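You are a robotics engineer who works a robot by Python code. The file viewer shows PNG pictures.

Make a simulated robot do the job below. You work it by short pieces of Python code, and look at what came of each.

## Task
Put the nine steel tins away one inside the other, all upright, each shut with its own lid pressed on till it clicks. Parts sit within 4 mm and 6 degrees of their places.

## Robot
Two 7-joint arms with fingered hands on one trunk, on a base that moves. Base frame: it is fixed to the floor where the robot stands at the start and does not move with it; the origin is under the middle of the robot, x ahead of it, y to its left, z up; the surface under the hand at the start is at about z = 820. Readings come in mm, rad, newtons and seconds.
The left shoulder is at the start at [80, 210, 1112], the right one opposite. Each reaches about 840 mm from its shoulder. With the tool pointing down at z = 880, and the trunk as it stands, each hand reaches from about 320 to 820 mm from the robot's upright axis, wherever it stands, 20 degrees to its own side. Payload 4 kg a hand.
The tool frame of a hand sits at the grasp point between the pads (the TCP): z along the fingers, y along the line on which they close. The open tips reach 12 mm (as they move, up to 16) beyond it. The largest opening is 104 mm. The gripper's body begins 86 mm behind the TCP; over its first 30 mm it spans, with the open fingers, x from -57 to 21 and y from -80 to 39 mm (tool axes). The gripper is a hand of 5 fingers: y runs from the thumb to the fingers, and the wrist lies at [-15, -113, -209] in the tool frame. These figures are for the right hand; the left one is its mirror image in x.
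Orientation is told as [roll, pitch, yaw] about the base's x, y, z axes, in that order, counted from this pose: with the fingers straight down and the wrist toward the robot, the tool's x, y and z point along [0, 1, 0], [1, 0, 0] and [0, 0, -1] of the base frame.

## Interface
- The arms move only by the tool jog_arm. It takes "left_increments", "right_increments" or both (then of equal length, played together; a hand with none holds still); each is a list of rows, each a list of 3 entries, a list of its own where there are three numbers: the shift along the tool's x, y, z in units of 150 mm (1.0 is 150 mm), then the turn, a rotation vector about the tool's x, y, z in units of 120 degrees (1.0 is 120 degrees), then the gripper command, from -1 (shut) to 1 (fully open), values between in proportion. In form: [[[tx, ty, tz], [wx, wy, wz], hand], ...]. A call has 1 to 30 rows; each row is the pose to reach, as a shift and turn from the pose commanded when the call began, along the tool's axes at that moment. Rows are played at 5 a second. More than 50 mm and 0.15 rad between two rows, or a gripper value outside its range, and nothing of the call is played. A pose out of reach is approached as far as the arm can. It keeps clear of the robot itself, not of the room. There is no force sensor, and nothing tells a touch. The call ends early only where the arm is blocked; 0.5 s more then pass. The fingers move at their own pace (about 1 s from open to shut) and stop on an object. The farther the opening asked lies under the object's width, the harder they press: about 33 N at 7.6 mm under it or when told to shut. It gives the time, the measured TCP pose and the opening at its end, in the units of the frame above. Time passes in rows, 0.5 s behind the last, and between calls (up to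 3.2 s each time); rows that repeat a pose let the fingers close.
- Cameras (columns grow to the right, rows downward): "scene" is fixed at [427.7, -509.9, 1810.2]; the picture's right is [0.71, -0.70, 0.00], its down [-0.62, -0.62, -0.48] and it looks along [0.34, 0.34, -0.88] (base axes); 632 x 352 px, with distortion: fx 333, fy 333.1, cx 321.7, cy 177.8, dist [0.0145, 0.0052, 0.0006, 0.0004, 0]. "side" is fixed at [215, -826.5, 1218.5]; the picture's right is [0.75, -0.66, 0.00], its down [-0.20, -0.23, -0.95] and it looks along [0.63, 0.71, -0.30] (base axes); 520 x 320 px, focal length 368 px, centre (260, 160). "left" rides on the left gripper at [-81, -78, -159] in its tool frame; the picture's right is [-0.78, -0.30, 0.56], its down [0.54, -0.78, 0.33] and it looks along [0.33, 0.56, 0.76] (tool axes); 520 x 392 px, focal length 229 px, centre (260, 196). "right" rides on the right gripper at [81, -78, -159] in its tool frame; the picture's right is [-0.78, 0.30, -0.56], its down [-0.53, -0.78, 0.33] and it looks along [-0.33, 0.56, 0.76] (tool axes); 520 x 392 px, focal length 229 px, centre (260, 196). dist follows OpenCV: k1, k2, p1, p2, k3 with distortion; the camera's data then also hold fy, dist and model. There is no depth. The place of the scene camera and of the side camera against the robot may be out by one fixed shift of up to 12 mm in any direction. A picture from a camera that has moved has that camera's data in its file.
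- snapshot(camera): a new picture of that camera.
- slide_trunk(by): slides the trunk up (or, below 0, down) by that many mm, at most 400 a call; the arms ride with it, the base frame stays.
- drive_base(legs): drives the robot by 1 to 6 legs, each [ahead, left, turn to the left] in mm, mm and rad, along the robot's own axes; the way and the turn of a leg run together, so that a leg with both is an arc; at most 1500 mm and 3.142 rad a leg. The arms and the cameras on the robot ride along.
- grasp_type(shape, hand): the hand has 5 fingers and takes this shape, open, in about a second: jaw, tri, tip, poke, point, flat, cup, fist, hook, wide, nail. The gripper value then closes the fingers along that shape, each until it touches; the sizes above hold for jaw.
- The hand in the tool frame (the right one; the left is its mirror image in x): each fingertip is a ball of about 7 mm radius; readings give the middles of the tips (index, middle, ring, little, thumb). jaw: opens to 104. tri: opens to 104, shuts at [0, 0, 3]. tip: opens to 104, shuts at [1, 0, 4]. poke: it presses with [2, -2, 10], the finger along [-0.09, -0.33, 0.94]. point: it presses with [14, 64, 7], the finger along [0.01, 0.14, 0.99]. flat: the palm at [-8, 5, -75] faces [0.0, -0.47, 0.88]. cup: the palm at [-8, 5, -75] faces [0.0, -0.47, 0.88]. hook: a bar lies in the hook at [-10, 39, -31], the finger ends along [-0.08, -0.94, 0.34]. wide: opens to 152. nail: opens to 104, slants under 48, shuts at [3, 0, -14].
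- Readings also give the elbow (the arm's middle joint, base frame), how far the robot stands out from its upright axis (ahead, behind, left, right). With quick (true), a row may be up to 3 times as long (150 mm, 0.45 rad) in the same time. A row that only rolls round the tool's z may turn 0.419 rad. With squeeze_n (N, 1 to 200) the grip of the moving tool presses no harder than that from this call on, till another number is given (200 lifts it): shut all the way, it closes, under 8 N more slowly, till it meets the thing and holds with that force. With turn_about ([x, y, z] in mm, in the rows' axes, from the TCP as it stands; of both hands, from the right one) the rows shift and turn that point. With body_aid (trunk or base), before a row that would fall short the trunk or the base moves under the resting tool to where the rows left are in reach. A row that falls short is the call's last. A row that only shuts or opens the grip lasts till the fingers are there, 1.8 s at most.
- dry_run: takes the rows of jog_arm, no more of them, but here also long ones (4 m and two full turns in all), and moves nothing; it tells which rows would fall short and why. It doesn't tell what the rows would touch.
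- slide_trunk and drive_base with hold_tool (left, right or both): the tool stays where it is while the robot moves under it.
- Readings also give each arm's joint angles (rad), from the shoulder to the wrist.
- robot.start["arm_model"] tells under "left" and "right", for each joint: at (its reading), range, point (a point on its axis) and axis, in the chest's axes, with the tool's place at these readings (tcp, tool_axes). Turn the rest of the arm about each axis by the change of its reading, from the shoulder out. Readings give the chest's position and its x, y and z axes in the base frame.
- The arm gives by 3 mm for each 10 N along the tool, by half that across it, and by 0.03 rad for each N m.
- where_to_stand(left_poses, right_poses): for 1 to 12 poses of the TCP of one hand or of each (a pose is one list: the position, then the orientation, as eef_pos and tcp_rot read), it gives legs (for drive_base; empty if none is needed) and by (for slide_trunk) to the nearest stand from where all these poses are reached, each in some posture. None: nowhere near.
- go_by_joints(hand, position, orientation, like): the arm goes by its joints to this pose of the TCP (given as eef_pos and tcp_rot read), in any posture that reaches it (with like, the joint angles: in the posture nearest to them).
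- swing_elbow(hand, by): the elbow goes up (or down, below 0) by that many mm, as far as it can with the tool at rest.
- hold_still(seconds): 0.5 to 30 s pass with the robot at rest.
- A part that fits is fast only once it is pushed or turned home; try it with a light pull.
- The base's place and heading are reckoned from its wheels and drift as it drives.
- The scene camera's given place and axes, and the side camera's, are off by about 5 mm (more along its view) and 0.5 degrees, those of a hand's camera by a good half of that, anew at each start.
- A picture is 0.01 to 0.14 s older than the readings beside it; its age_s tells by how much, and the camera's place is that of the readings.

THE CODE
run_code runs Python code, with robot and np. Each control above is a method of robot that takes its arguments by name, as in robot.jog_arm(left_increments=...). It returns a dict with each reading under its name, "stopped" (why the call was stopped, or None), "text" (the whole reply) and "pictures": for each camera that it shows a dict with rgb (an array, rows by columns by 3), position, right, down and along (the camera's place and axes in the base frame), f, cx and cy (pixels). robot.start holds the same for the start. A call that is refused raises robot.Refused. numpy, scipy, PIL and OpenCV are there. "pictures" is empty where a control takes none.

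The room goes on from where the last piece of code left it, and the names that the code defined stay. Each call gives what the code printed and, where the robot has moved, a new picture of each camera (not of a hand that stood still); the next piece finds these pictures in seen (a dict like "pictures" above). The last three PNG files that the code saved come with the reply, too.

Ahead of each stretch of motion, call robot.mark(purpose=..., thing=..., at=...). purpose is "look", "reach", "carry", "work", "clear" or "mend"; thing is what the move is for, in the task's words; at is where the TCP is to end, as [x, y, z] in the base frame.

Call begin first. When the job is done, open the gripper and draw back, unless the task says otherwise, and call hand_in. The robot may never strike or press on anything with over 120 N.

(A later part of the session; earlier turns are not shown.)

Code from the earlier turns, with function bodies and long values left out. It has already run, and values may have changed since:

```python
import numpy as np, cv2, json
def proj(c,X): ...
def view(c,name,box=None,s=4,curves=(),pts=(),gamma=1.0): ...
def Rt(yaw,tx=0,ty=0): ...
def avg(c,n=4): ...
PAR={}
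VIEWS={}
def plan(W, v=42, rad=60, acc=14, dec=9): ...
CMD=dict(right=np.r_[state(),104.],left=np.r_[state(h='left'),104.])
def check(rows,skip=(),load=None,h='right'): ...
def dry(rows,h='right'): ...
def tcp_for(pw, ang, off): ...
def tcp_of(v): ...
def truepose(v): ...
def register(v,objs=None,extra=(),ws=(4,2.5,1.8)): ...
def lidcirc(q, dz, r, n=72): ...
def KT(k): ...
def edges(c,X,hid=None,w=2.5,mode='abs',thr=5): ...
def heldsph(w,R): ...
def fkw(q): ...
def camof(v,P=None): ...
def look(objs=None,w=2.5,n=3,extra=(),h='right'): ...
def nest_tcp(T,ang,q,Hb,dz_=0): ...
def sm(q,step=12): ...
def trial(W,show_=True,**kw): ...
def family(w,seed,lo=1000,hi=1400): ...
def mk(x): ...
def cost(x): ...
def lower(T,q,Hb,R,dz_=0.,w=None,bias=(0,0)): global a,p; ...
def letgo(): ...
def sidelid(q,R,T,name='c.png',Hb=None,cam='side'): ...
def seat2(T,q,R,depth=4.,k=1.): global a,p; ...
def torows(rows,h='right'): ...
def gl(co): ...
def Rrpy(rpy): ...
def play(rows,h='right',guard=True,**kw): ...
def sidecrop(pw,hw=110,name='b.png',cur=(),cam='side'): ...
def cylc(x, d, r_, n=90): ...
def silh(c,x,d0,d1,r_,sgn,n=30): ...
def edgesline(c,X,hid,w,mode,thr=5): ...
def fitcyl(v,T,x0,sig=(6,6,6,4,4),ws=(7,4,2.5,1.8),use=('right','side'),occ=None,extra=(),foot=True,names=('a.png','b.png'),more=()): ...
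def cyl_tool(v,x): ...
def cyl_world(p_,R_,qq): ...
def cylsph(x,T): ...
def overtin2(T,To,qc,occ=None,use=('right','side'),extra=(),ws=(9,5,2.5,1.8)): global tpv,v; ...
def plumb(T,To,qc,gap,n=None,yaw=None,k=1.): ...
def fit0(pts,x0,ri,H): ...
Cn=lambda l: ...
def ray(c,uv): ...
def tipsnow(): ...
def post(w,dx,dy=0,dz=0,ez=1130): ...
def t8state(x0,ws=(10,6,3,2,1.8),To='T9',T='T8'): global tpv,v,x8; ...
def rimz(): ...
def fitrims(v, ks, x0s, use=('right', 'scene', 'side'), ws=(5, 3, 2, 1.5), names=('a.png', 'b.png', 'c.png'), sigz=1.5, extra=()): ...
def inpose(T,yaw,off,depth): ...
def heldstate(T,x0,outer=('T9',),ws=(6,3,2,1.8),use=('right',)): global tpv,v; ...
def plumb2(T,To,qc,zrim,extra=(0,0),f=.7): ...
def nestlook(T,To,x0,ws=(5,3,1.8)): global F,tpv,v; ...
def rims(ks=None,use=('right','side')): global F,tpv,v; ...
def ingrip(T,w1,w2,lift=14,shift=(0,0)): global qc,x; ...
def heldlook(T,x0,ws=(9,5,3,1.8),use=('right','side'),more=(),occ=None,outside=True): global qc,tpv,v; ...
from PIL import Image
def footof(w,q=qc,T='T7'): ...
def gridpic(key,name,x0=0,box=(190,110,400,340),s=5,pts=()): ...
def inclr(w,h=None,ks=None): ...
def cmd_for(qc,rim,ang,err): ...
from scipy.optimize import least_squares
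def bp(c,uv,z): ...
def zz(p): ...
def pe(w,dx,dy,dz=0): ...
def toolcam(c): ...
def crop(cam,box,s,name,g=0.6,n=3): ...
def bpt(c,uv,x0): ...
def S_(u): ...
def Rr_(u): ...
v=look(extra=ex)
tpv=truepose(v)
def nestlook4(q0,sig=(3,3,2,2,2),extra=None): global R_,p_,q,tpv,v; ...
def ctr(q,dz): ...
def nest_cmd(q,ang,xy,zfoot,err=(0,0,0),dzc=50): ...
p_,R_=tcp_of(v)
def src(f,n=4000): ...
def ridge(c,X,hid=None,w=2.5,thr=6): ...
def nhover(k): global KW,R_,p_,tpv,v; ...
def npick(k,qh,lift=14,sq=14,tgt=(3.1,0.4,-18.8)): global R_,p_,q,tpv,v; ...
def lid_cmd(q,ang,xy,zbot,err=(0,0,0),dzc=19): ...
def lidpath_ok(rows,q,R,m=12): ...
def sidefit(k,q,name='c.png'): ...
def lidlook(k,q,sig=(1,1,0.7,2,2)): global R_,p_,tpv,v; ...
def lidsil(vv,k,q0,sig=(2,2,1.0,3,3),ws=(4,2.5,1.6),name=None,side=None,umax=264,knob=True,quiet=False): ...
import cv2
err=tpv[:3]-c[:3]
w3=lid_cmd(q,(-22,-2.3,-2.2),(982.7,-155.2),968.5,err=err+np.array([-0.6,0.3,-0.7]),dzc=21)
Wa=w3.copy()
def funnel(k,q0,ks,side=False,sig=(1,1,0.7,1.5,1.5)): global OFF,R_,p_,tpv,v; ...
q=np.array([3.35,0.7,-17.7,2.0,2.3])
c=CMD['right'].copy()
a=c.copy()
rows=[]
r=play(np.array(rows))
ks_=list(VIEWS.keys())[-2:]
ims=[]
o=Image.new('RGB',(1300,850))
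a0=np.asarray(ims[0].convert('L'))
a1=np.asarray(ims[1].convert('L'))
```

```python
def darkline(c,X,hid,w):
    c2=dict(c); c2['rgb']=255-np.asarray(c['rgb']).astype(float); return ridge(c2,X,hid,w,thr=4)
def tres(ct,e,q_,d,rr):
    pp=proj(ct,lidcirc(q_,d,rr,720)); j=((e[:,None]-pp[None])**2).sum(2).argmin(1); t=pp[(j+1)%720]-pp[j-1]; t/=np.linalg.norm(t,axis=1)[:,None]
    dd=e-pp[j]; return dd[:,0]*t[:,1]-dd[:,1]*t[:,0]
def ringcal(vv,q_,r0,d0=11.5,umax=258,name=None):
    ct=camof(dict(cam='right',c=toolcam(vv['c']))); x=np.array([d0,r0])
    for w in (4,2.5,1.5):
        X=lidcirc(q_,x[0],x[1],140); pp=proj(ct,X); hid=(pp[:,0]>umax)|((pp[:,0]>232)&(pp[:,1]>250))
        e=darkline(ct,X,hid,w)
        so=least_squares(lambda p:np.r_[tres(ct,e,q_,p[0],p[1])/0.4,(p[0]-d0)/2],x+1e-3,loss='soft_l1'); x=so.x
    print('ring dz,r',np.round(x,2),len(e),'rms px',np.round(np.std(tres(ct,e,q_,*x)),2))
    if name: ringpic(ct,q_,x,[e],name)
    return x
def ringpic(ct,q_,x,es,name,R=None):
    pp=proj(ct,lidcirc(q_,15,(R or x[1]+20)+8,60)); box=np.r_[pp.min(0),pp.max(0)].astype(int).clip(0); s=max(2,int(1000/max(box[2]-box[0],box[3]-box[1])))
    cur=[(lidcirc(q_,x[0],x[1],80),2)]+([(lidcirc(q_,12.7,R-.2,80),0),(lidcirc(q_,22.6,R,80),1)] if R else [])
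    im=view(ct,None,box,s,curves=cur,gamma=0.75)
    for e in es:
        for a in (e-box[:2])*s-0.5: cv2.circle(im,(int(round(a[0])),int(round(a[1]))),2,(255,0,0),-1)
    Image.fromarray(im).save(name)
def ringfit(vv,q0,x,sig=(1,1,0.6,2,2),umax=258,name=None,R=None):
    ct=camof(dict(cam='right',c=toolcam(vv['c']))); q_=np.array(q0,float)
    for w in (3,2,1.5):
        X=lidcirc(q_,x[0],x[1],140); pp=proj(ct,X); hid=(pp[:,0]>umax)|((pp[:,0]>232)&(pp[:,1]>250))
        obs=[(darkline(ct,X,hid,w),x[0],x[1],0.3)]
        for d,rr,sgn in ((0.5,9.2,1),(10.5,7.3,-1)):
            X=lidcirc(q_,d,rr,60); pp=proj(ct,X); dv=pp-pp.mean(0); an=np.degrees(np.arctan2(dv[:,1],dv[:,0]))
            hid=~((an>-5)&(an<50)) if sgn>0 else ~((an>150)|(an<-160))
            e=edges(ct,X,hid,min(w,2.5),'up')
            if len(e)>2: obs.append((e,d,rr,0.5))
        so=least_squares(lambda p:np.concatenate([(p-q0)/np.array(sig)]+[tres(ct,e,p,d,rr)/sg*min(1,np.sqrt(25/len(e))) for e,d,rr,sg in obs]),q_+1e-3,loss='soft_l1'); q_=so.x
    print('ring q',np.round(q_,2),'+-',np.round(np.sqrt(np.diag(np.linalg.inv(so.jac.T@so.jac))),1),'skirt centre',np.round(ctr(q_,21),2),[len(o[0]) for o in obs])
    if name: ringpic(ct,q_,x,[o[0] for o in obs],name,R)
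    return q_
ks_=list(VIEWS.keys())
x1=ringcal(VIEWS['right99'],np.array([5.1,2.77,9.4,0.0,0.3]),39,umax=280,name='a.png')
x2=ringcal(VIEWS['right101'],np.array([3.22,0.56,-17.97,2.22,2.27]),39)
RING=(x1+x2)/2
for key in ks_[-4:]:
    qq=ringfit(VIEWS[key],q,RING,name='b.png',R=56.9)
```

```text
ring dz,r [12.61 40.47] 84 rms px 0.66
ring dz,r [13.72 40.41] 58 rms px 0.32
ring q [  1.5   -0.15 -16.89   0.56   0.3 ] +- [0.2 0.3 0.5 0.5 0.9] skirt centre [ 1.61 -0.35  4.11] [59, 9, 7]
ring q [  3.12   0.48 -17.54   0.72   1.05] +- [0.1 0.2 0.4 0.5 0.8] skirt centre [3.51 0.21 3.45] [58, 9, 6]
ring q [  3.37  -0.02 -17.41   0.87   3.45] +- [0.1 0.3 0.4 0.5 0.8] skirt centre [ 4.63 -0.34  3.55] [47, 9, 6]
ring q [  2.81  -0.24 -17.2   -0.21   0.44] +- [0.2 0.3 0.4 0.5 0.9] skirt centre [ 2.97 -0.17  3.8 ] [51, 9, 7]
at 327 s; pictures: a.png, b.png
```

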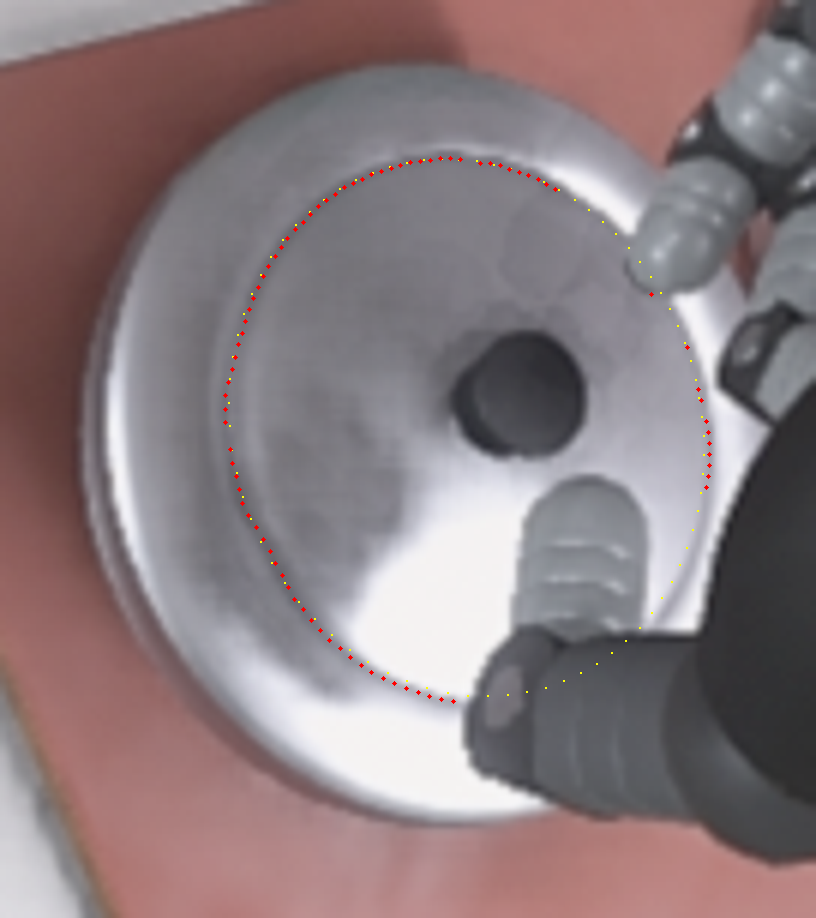

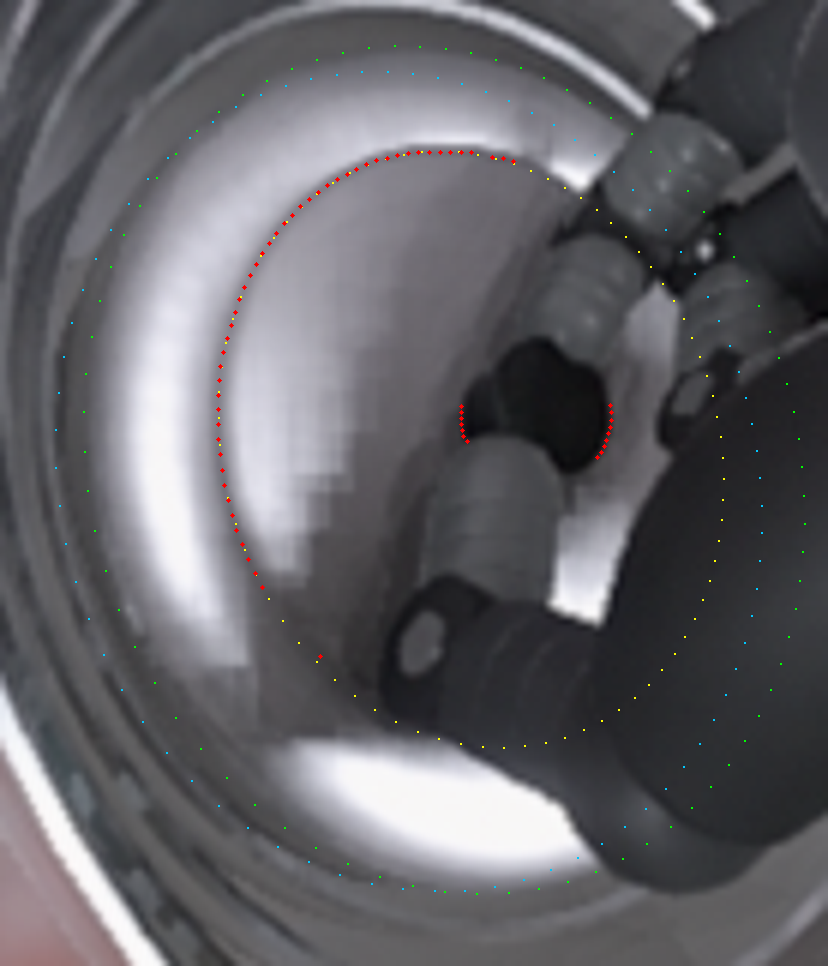

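```python
q=np.array([3.1,-0.2,-17.4,0.5,-0.5])
c=CMD['right'].copy(); a=c.copy(); a[4]=-0.8; a[5]=0.0
a[:3]+=Rt(*c[3:6])@ctr(q,21)-Rt(*a[3:6])@ctr(q,21); a[0]+=0.9; a[1]+=0.6; a[2]-=7.0
rows=[]
for s,sx in ((0.0,.6),(0.1,1),(0.35,1),(0.65,1),(0.9,1),(1,1)):
    b=c+(a-c)*sx; b[2]=c[2]+(a[2]-c[2])*s; rows.append(b)
r=play(np.array(rows)); print(r['stopped'], r['right_fingertips'][0], r['right_fingertips'][4], r['right_width'])
def funnel2(k,q0,ks,sig=(1,1,0.8,2,2)):
    global v,tpv,p_,R_,OFF
    w=CMD['right']; R=PAR[k][2]; ex=heldsph(np.r_[w[:2],w[2]+17,w[3:]],R)
    v=look(extra=ex); register(v,extra=ex); tpv=truepose(v); p_,R_=tcp_of(v)
    qn=ringfit(v,q0,RING,sig=sig,name='b.png',R=R)
    F=fitrims(v,ks,[PAR[t] for t in ks],use=('right',),names=('a.png',),sigz=.25,ws=(3,2,1.5),extra=())
    use=[t for t in ks if t!='T9' or len(ks)==1][:2]
    OFF=np.mean([F[t][:3]-PAR[t][:3] for t in use],0)
    T='T'+k[1]; cen=p_+R_@ctr(qn,21)-OFF; bot=p_+R_@ctr(qn,23.3)-OFF; ax=R_@(ctr(qn,100)-ctr(qn,0))
    print('true-cmd',np.round(tpv-w[:6],1),'frame off',np.round(OFF,2))
    print('skirt - tin',np.round(cen[:2]-PAR[T][:2],2),'bottom - rim',round(bot[2]-PAR[T][2],2),'world tilt',np.round(np.degrees(ax[:2]/100),1))
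    return qn
qn=funnel2('L5',q,['T9','T8','T7','T6'])
```

```text
t 328.5 cmd [ 981.9 -158.8  949.8  -22.    -0.8    0.     0. ] 
  meas-cmd [-0.28 -0.87 -0.72 -0.06 -0.29  0.11] w 11.6 elbow [591.8, -141.9, 1037.2] chest z 1306.5
  q [0.902, 0.503, -0.841, 1.597, 0.148, -1.302, 0.38]
None [2.9, 12.1, -14.2] [4.2, -14.7, -14.3] 11.6
ring q [  2.35  -0.29 -16.99  -0.66  -0.07] +- [0.2 0.3 0.4 0.5 0.8] skirt centre [ 2.32 -0.05  4.01] [51, 9, 7]
T9 [ 983.21 -153.57 1012.87] +- [0.21 0.13 0.22] [('right', 54)]
T8 [ 982.17 -153.19  996.76] +- [0.11 0.14 0.19] [('right', 64)]
T7 [ 982.29 -153.23  980.86] +- [0.13 0.18 0.23] [('right', 61)]
T6 [ 982.25 -154.35  964.84] +- [0.23 0.19 0.44] [('right', 52)]
true-cmd [-0.3  0.6  0.5  0.2 -0.2 -0. ] frame off [-1.02 -0.14  0.86]
skirt - tin [ 0.88 -0.16] bottom - rim -4.44 world tilt [ 1.5 -0.7]
at 329 s; pictures: scene, right, side, b.png, a.png
```

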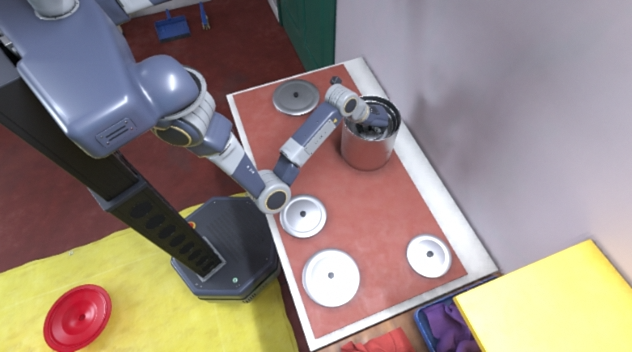

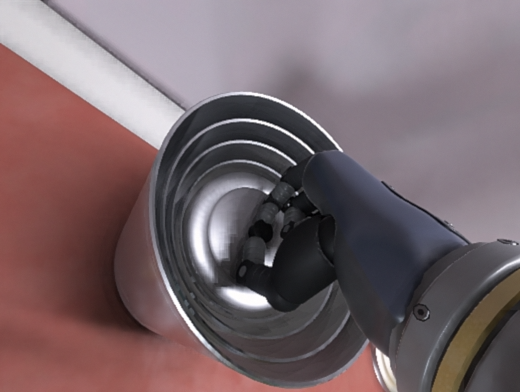

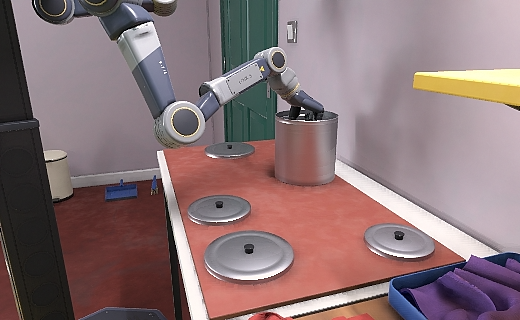

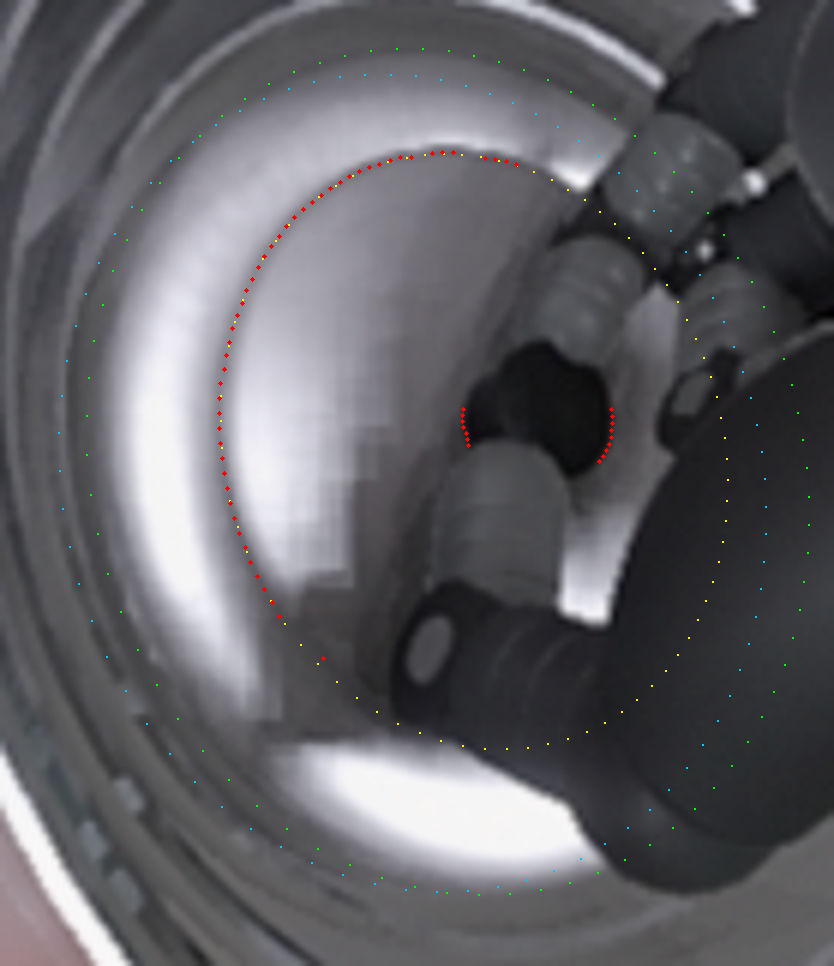

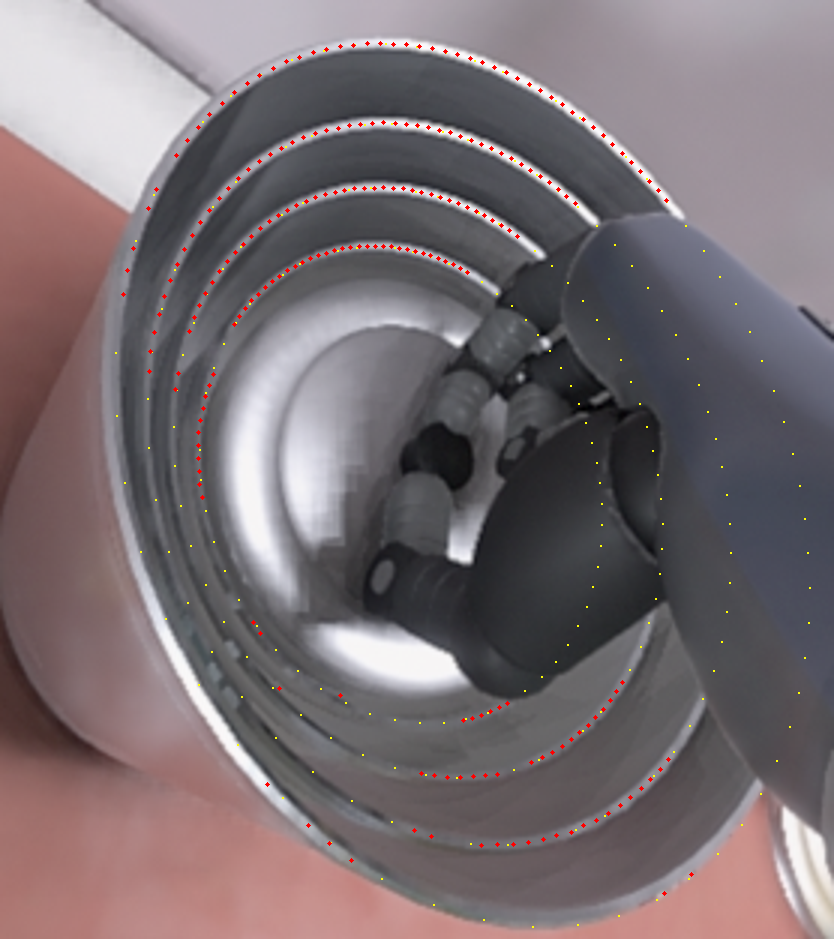

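```python
def npress(k,over):
    T='T'+k[1]; c=CMD['right'].copy()
    robot.mark(purpose='work',thing=f'press lid {k[1]} home on tin {k[1]} (counted from the smallest)',at=[float(round(c[0])),float(round(c[1])),float(round(PAR[T][2]-3))])
    n=int(np.ceil(over/3.4)); rows=[np.r_[c[:2],c[2]-over*s,c[3:]] for s in np.linspace(0,1,n+1)[1:]]
    r=play(np.array(rows)); print(r['stopped'], r['right_fingertips'][0], r['right_fingertips'][4], r['right_width'])
    return r
CMD0=CMD['right'].copy()
r=npress('L5',14.5)
qn=funnel2('L5',qn+np.array([0,0,-1.5,0,0]),['T9','T8','T7','T6'],sig=(1.5,1.5,2,1,1))
```

```text
t 329.9 cmd [ 981.9 -158.8  935.3  -22.    -0.8    0.     0. ] 
  meas-cmd [ 0.62 -1.17  9.08  0.   -0.86  0.34] w 12.6 elbow [587.8, -135.9, 1034.6] chest z 1307.2
  q [0.908, 0.487, -0.84, 1.588, 0.14, -1.271, 0.374]
None [2.9, 12.1, -14.2] [3.7, -15.2, -16.5] 12.6
ring q [  2.31  -0.14 -17.53  -0.21  -0.22] +- [0.2 0.3 0.5 0.5 0.7] skirt centre [ 2.23 -0.06  3.47] [50, 9, 7]
T9 [ 984.34 -154.   1012.15] +- [0.28 0.17 0.19] [('right', 48)]
T8 [ 982.19 -153.19  996.72] +- [0.11 0.14 0.18] [('right', 60)]
T7 [ 982.3  -153.2   980.79] +- [0.14 0.18 0.22] [('right', 59)]
T6 [ 982.43 -154.41  964.74] +- [0.33 0.23 0.5 ] [('right', 47)]
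true-cmd [-0.6  0.8 10.8  0.2 -0.8  0.2] frame off [-1.   -0.12  0.8 ]
skirt - tin [ 0.6  -0.02] bottom - rim -8.01 world tilt [ 1.7 -0.7]
at 330 s; pictures: scene, right, side, b.png, a.png
```

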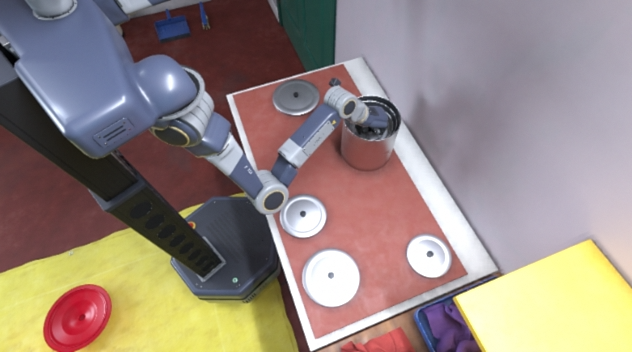

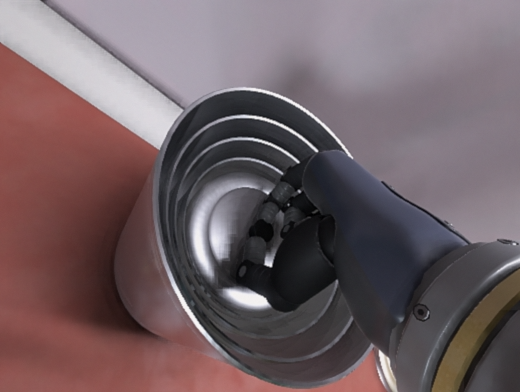

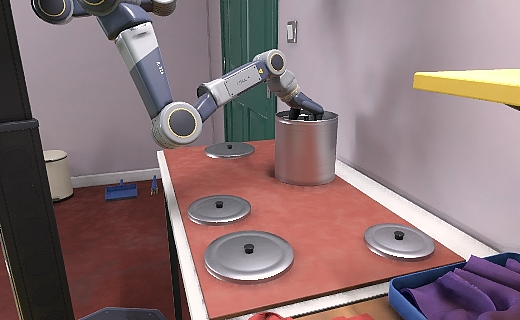

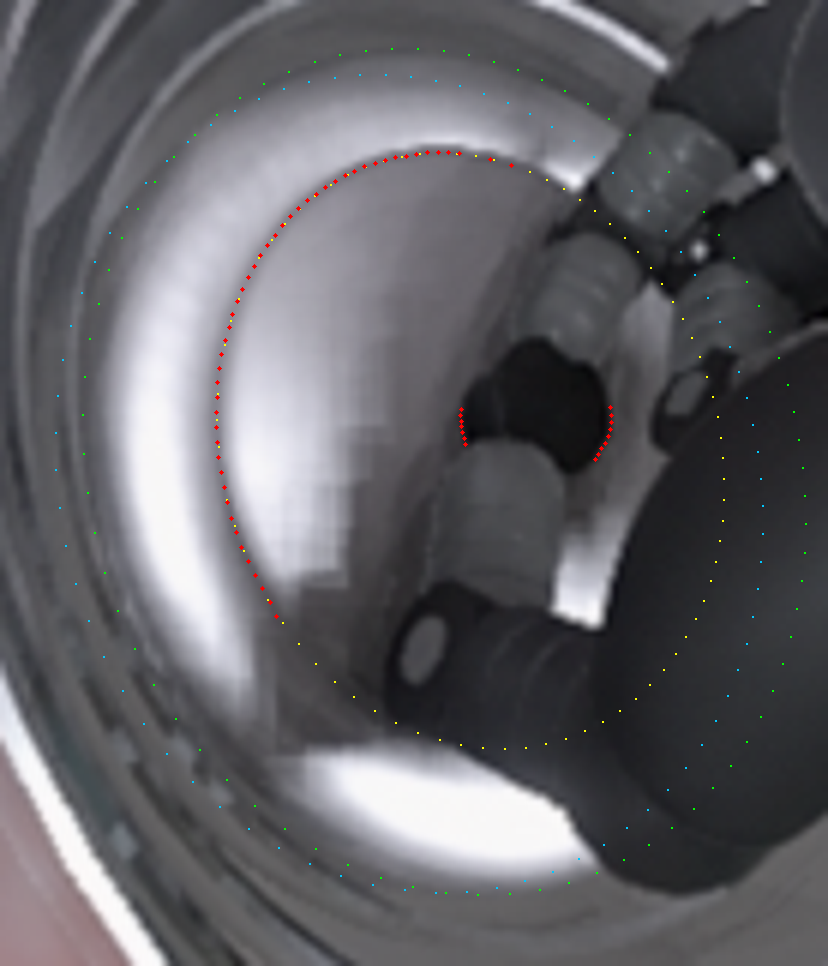

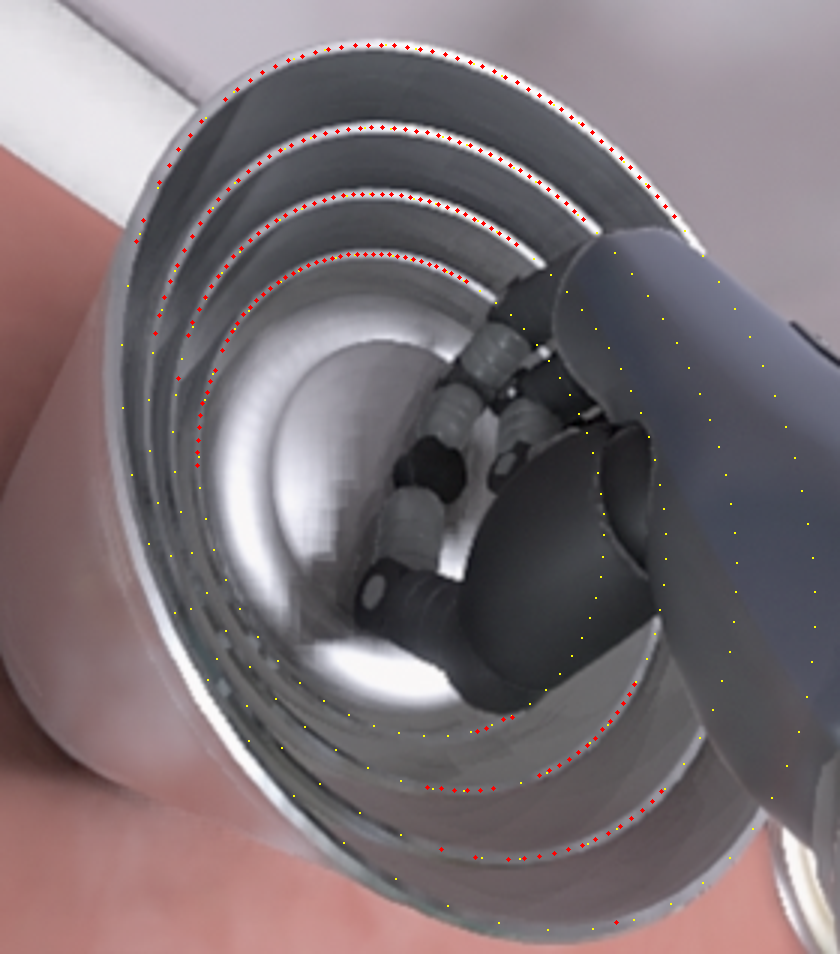

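```python
c=CMD['right'].copy()
z0=c[2]+10.0   # about unloaded
rows=[np.r_[c[0],c[1]+dy,z,c[3:]] for z,dy in ((c[2]+4,0),(z0,0),(z0+2.5,0.3),(z0+4.5,1.0),(z0+5,1.5))]
r=play(np.array(rows)); print(r['stopped'], r['right_fingertips'][0], r['right_fingertips'][4], r['right_width'])
qn=funnel2('L5',qn+np.array([0,0,0.7,0,0]),['T9','T8','T7','T6'],sig=(1.5,1.5,2,1,1))
```

```text
t 331.2 cmd [ 981.9 -157.3  950.3  -22.    -0.8    0.     0. ] 
  meas-cmd [ 0.22 -1.97 -3.22 -0.   -0.12  0.11] w 10.7 elbow [589.0, -136.7, 1034.9] chest z 1305.7
  q [0.897, 0.497, -0.836, 1.599, 0.141, -1.3, 0.379]
None [2.9, 11.8, -13.1] [3.2, -15.7, -15.0] 10.7
ring q [  2.21   0.03 -16.24  -0.33  -0.95] +- [0.2 0.3 0.5 0.5 0.8] skirt centre [1.86 0.16 4.76] [54, 9, 7]
T9 [ 984.13 -153.63 1012.03] +- [0.18 0.12 0.2 ] [('right', 52)]
T8 [ 983.55 -153.27  995.6 ] +- [0.11 0.14 0.18] [('right', 66)]
T7 [ 983.74 -153.38  979.7 ] +- [0.13 0.18 0.18] [('right', 64)]
T6 [ 983.49 -154.33  964.18] +- [0.16 0.17 0.21] [('right', 51)]
true-cmd [ 1.4 -0.1 -2.8  0.1 -0.2 -0. ] frame off [ 0.39 -0.25 -0.3 ]
skirt - tin [1.24 0.28] bottom - rim -6.84 world tilt [ 0.9 -1.4]
at 331 s; pictures: scene, side, b.png, a.png
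```

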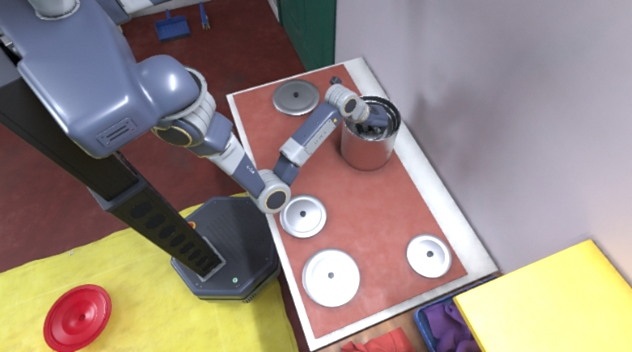

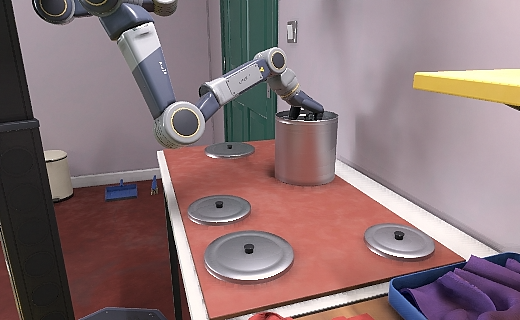

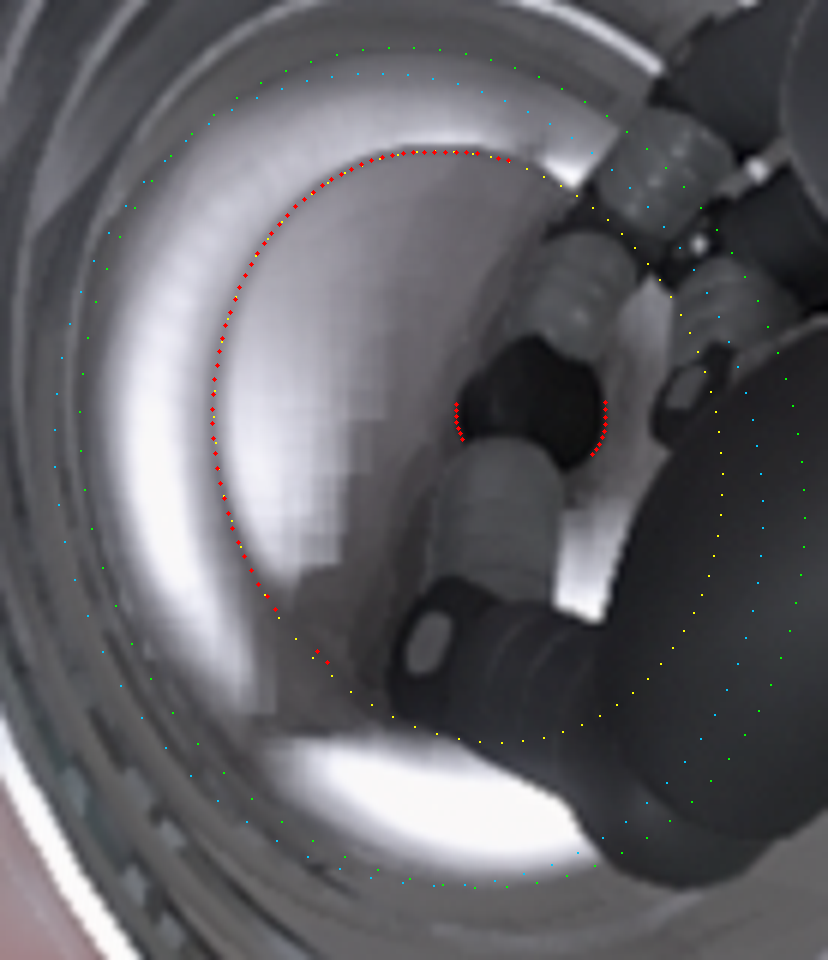

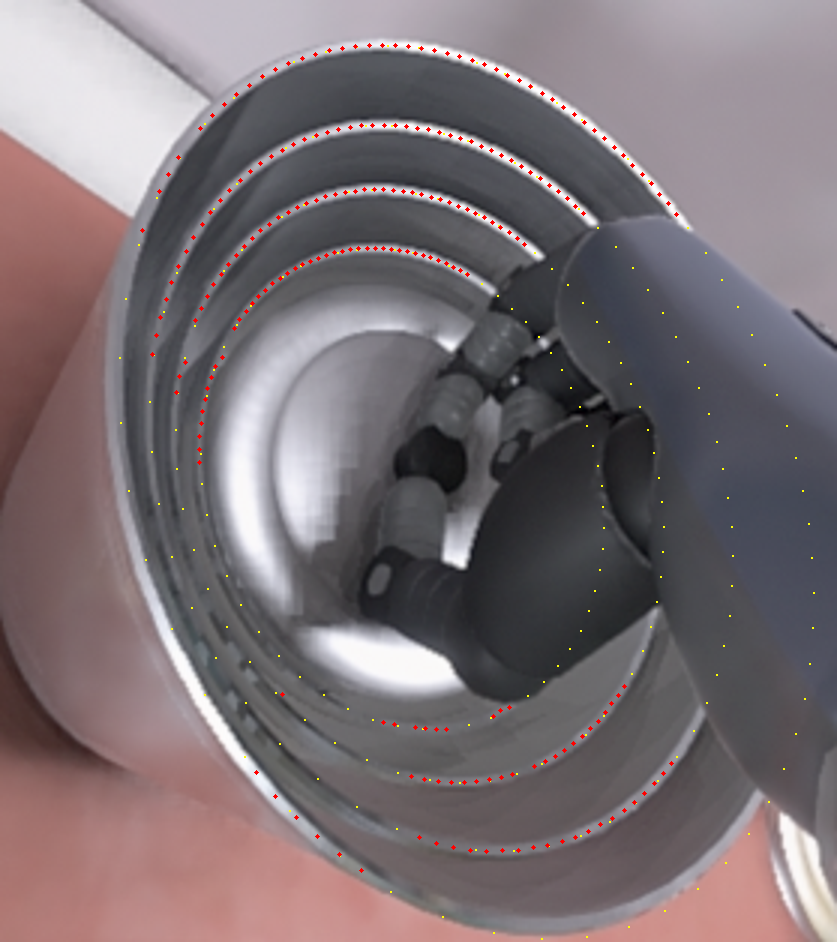

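```python
c=CMD['right'].copy()
rows=[np.r_[c[0]+dx,c[1]+dy,c[2]+dz,c[3:6],w] for dx,dy,dz,w in ((-0.4,0.9,0.3,0),(-0.7,1.5,-0.5,0),(-0.7,1.5,-3,0),(-0.7,1.3,-4.6,0))]
r=play(np.array(rows)); print(r['stopped'], r['right_fingertips'][0], r['right_fingertips'][4], r['right_width'])
qn=funnel2('L5',qn+np.array([0,0,-0.7,0,0]),['T9','T8','T7','T6'],sig=(1.5,1.5,2,1,1))
```

```text
t 332.5 cmd [ 981.2 -156.   945.7  -22.    -0.8    0.     0. ] 
  meas-cmd [-0.98 -0.67  1.28  0.06 -0.35  0.17] w 10.9 elbow [587.2, -137.5, 1033.0] chest z 1307.6
  q [0.901, 0.485, -0.836, 1.602, 0.134, -1.292, 0.377]
None [2.9, 11.8, -13.1] [4.0, -15.0, -14.5] 10.9
ring q [  2.26  -0.02 -16.56  -0.27  -0.92] +- [0.2 0.3 0.5 0.5 0.7] skirt centre [1.92 0.08 4.44] [54, 9, 7]
T9 [ 982.99 -153.33 1012.91] +- [0.23 0.14 0.26] [('right', 57)]
T8 [ 982.15 -153.27  996.79] +- [0.11 0.14 0.19] [('right', 62)]
T7 [ 982.34 -153.39  980.87] +- [0.17 0.2  0.22] [('right', 56)]
T6 [ 982.37 -154.5   964.88] +- [0.34 0.26 0.52] [('right', 43)]
true-cmd [-0.7  0.2  1.6  0.3 -0.4  0.1] frame off [-1.   -0.26  0.88]
skirt - tin [-0.16  1.99] bottom - rim -7.94 world tilt [ 1.1 -1.3]
at 333 s; pictures: scene, side, b.png, a.png
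```

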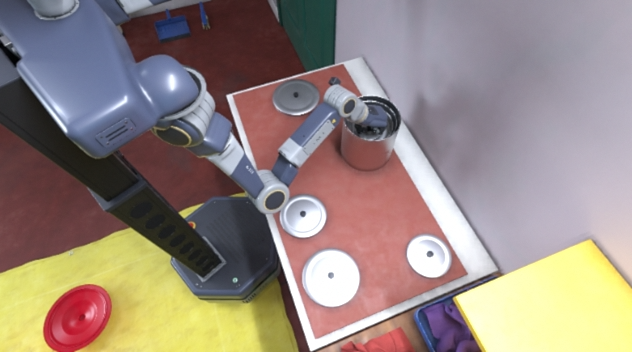

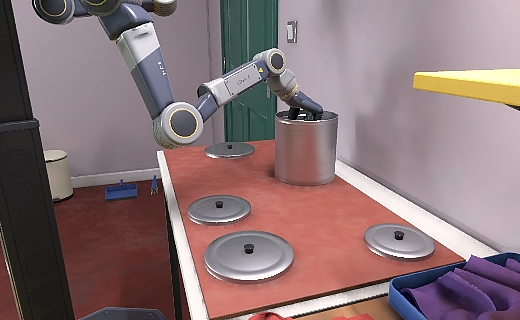

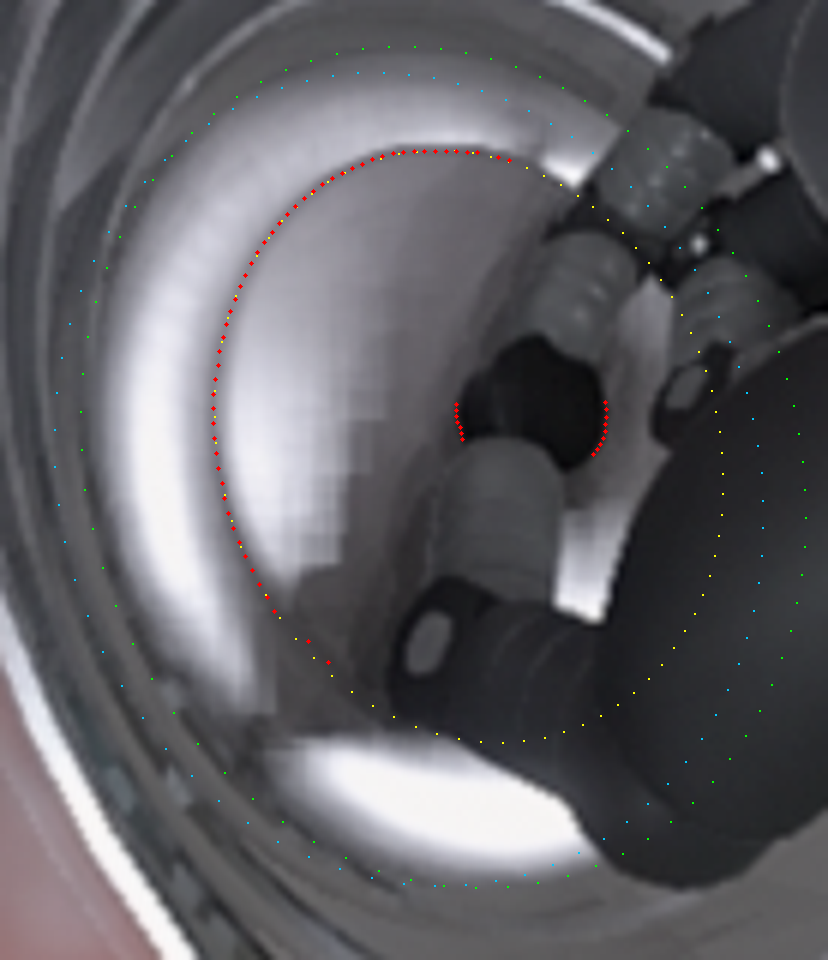

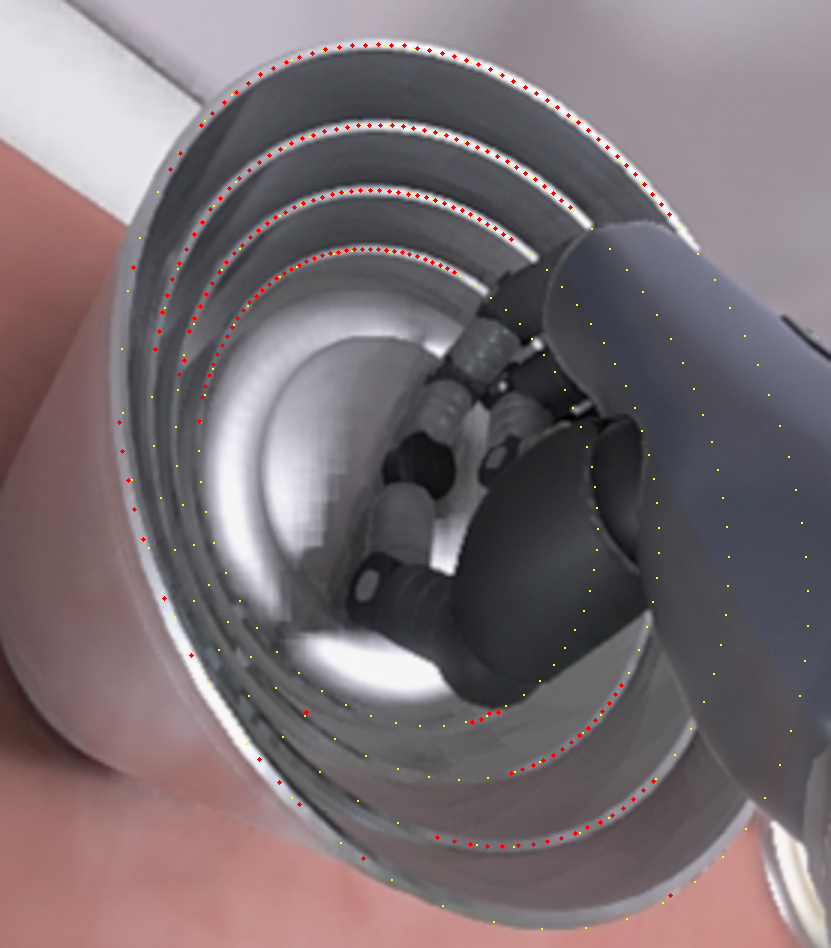

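```python
PAR['T5'][:2]=(982.4,-153.8); PAR['T6'][:2]=(983.05,-154.1)
def release_rows(ws=((1.0,15),(1.8,22),(3,24))):
    c=CMD['right'].copy(); return [np.r_[c[:2],c[2]+dz,c[3:6],w] for dz,w in ws]
c=CMD['right'].copy()
rel=release_rows()
ang=(-55,0,0)
hov=np.r_[tcp_for(KT('L6'),ang,[3.1,0.4,8]),ang,28]
u=hov[:2]-c[:2]; L=np.linalg.norm(u); u/=L
W=[rel[-1],np.r_[c[:2],1040,-23,-0.7,0,27],np.r_[c[:2]+u*175,1030,-37,0,0,28],np.r_[hov[:2]-u*40,hov[2]+45,-52,0,0,28],hov]
rows=np.vstack([rel,plan(W,v=44,rad=35,acc=12,dec=9)])
print(np.round(rows,1)); print(check(rows[7:])); print(dry(rows))
```

```text
[[ 981.2 -156.   946.7  -22.    -0.8    0.    15. ]
 [ 981.2 -156.   947.5  -22.    -0.8    0.    22. ]
 [ 981.2 -156.   948.7  -22.    -0.8    0.    24. ]
 [ 981.2 -156.   955.   -22.1   -0.8    0.    24.2]
 [ 981.2 -156.   972.4  -22.3   -0.8    0.    24.8]
 [ 981.2 -156.  1000.9  -22.6   -0.7    0.    25.7]
 [ 975.8 -169.8 1034.8  -24.1   -0.6    0.    26.9]
 [ 960.5 -208.9 1036.8  -27.5   -0.5    0.    27.3]
 [ 945.1 -248.4 1034.3  -30.9   -0.3    0.    27.6]
 [ 929.7 -287.8 1031.9  -34.3   -0.1    0.    27.8]
 [ 914.7 -326.1 1022.3  -37.6   -0.     0.    28. ]
 [ 901.4 -360.2 1001.   -40.5    0.     0.    28. ]
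 [ 888.5 -393.3  977.8  -43.3    0.     0.    28. ]
 [ 875.6 -426.4  954.5  -46.1    0.     0.    28. ]
 [ 862.7 -459.4  931.3  -48.9    0.     0.    28. ]
 [ 851.3 -488.6  909.3  -51.3    0.     0.    28. ]
 [ 843.2 -509.2  889.3  -53.     0.     0.    28. ]
 [ 837.9 -522.8  873.5  -54.1    0.     0.    28. ]
 [ 834.8 -530.9  863.7  -54.8    0.     0.    28. ]
 [ 833.6 -533.9  860.2  -55.     0.     0.    28. ]]
13 rows; hand clearance (np.float64(13.7), 'T9', (-9, 21, 4)) at row 0
every row is in reach
right fingertips at the last pose, as now bent (base frame): [[842.0, -543.0, 873.0], [825.0, -538.0, 919.0], [810.0, -545.0, 925.0], [800.0, -552.0, 931.0], [828.0, -520.0, 875.0]]
None
at 333 s; pictures: scene, side
```

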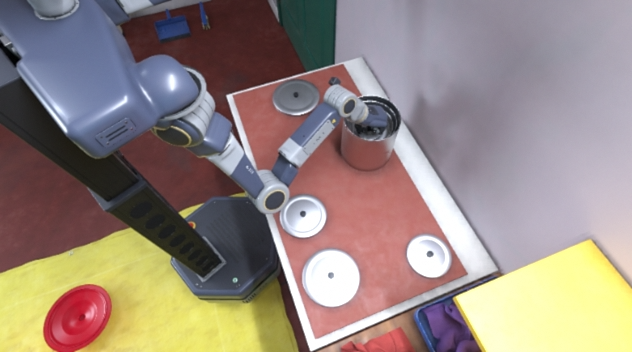

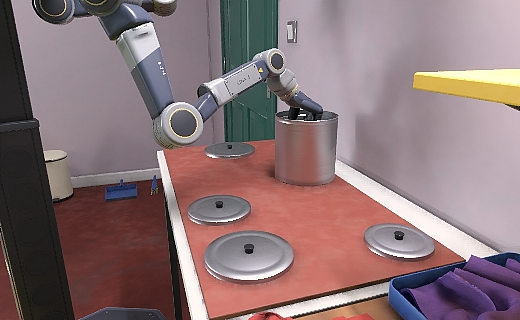

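```python
robot.mark(purpose='clear',thing='lid 5, now on tin 5',at=[981.,-156.,949.])
r=play(rows[:3],squeeze_n=200); print(r['right_fingertips'][0], r['right_fingertips'][4], r['right_width'])
robot.mark(purpose='reach',thing='knob of lid 6 (counted from the smallest)',at=[834.,-534.,833.])
r=play(rows[3:])
print(r['stopped'], r['right_fingertips'], r['right_width'])
qh=nhover('L6')
VH=v
qs=lidsil(v,'L6',qh,name='a.png',umax=262)
```

```text
t 334.0 cmd [ 981.2 -156.   948.7  -22.    -0.8    0.    24. ] 
  meas-cmd [ 0.62 -2.07  0.48  0.06 -0.29  0.23] w 23.9 elbow [588.9, -135.1, 1031.7] chest z 1307.6
  q [0.895, 0.494, -0.833, 1.604, 0.14, -1.304, 0.379]
[1.6, 20.4, -12.9] [1.9, -20.3, -15.3] 23.9
t 338.1 cmd [ 833.6 -533.9  860.2  -55.     0.     0.    28. ] 
  meas-cmd [ 0.59 -0.31 -1.25  0.23 -0.06  0.11] w 26.8 elbow [565.0, -213.5, 1078.3] chest z 1306.9
  q [1.281, 0.766, -0.538, 0.782, 0.335, -0.829, 0.052]
None [[2.5, 21.4, -12.9], [-9.2, -4.1, -46.9], [-25.1, -7.4, -54.4], [-36.5, -7.5, -61.5], [2.1, -22.0, -14.6]] 26.8
in hand [ 1.68 -0.3   7.49 -0.1   0.22] +- [0.1 0.1 0.3 0.3 0.4] bottom centre [ 1.77 -0.26 29.99] n [104, 8, 7]
true-cmd [ 1.4  0.6 -0.3  0.4 -0.   0. ] knob [ 836.3 -532.1  852.4] was [ 836.4 -532.4  852.2]
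q [ 1.49  0.15  8.56 -0.65 -0.96] +- [0.4 0.2 0.4 0.6 1. ] skirt centre [ 1.14  0.39 29.56] [('r', 45), ('r', 34), ('k', 9), ('k', 7)] side shift [0. 0.]
at 338 s; pictures: scene, right, side, b.png, a.png
```

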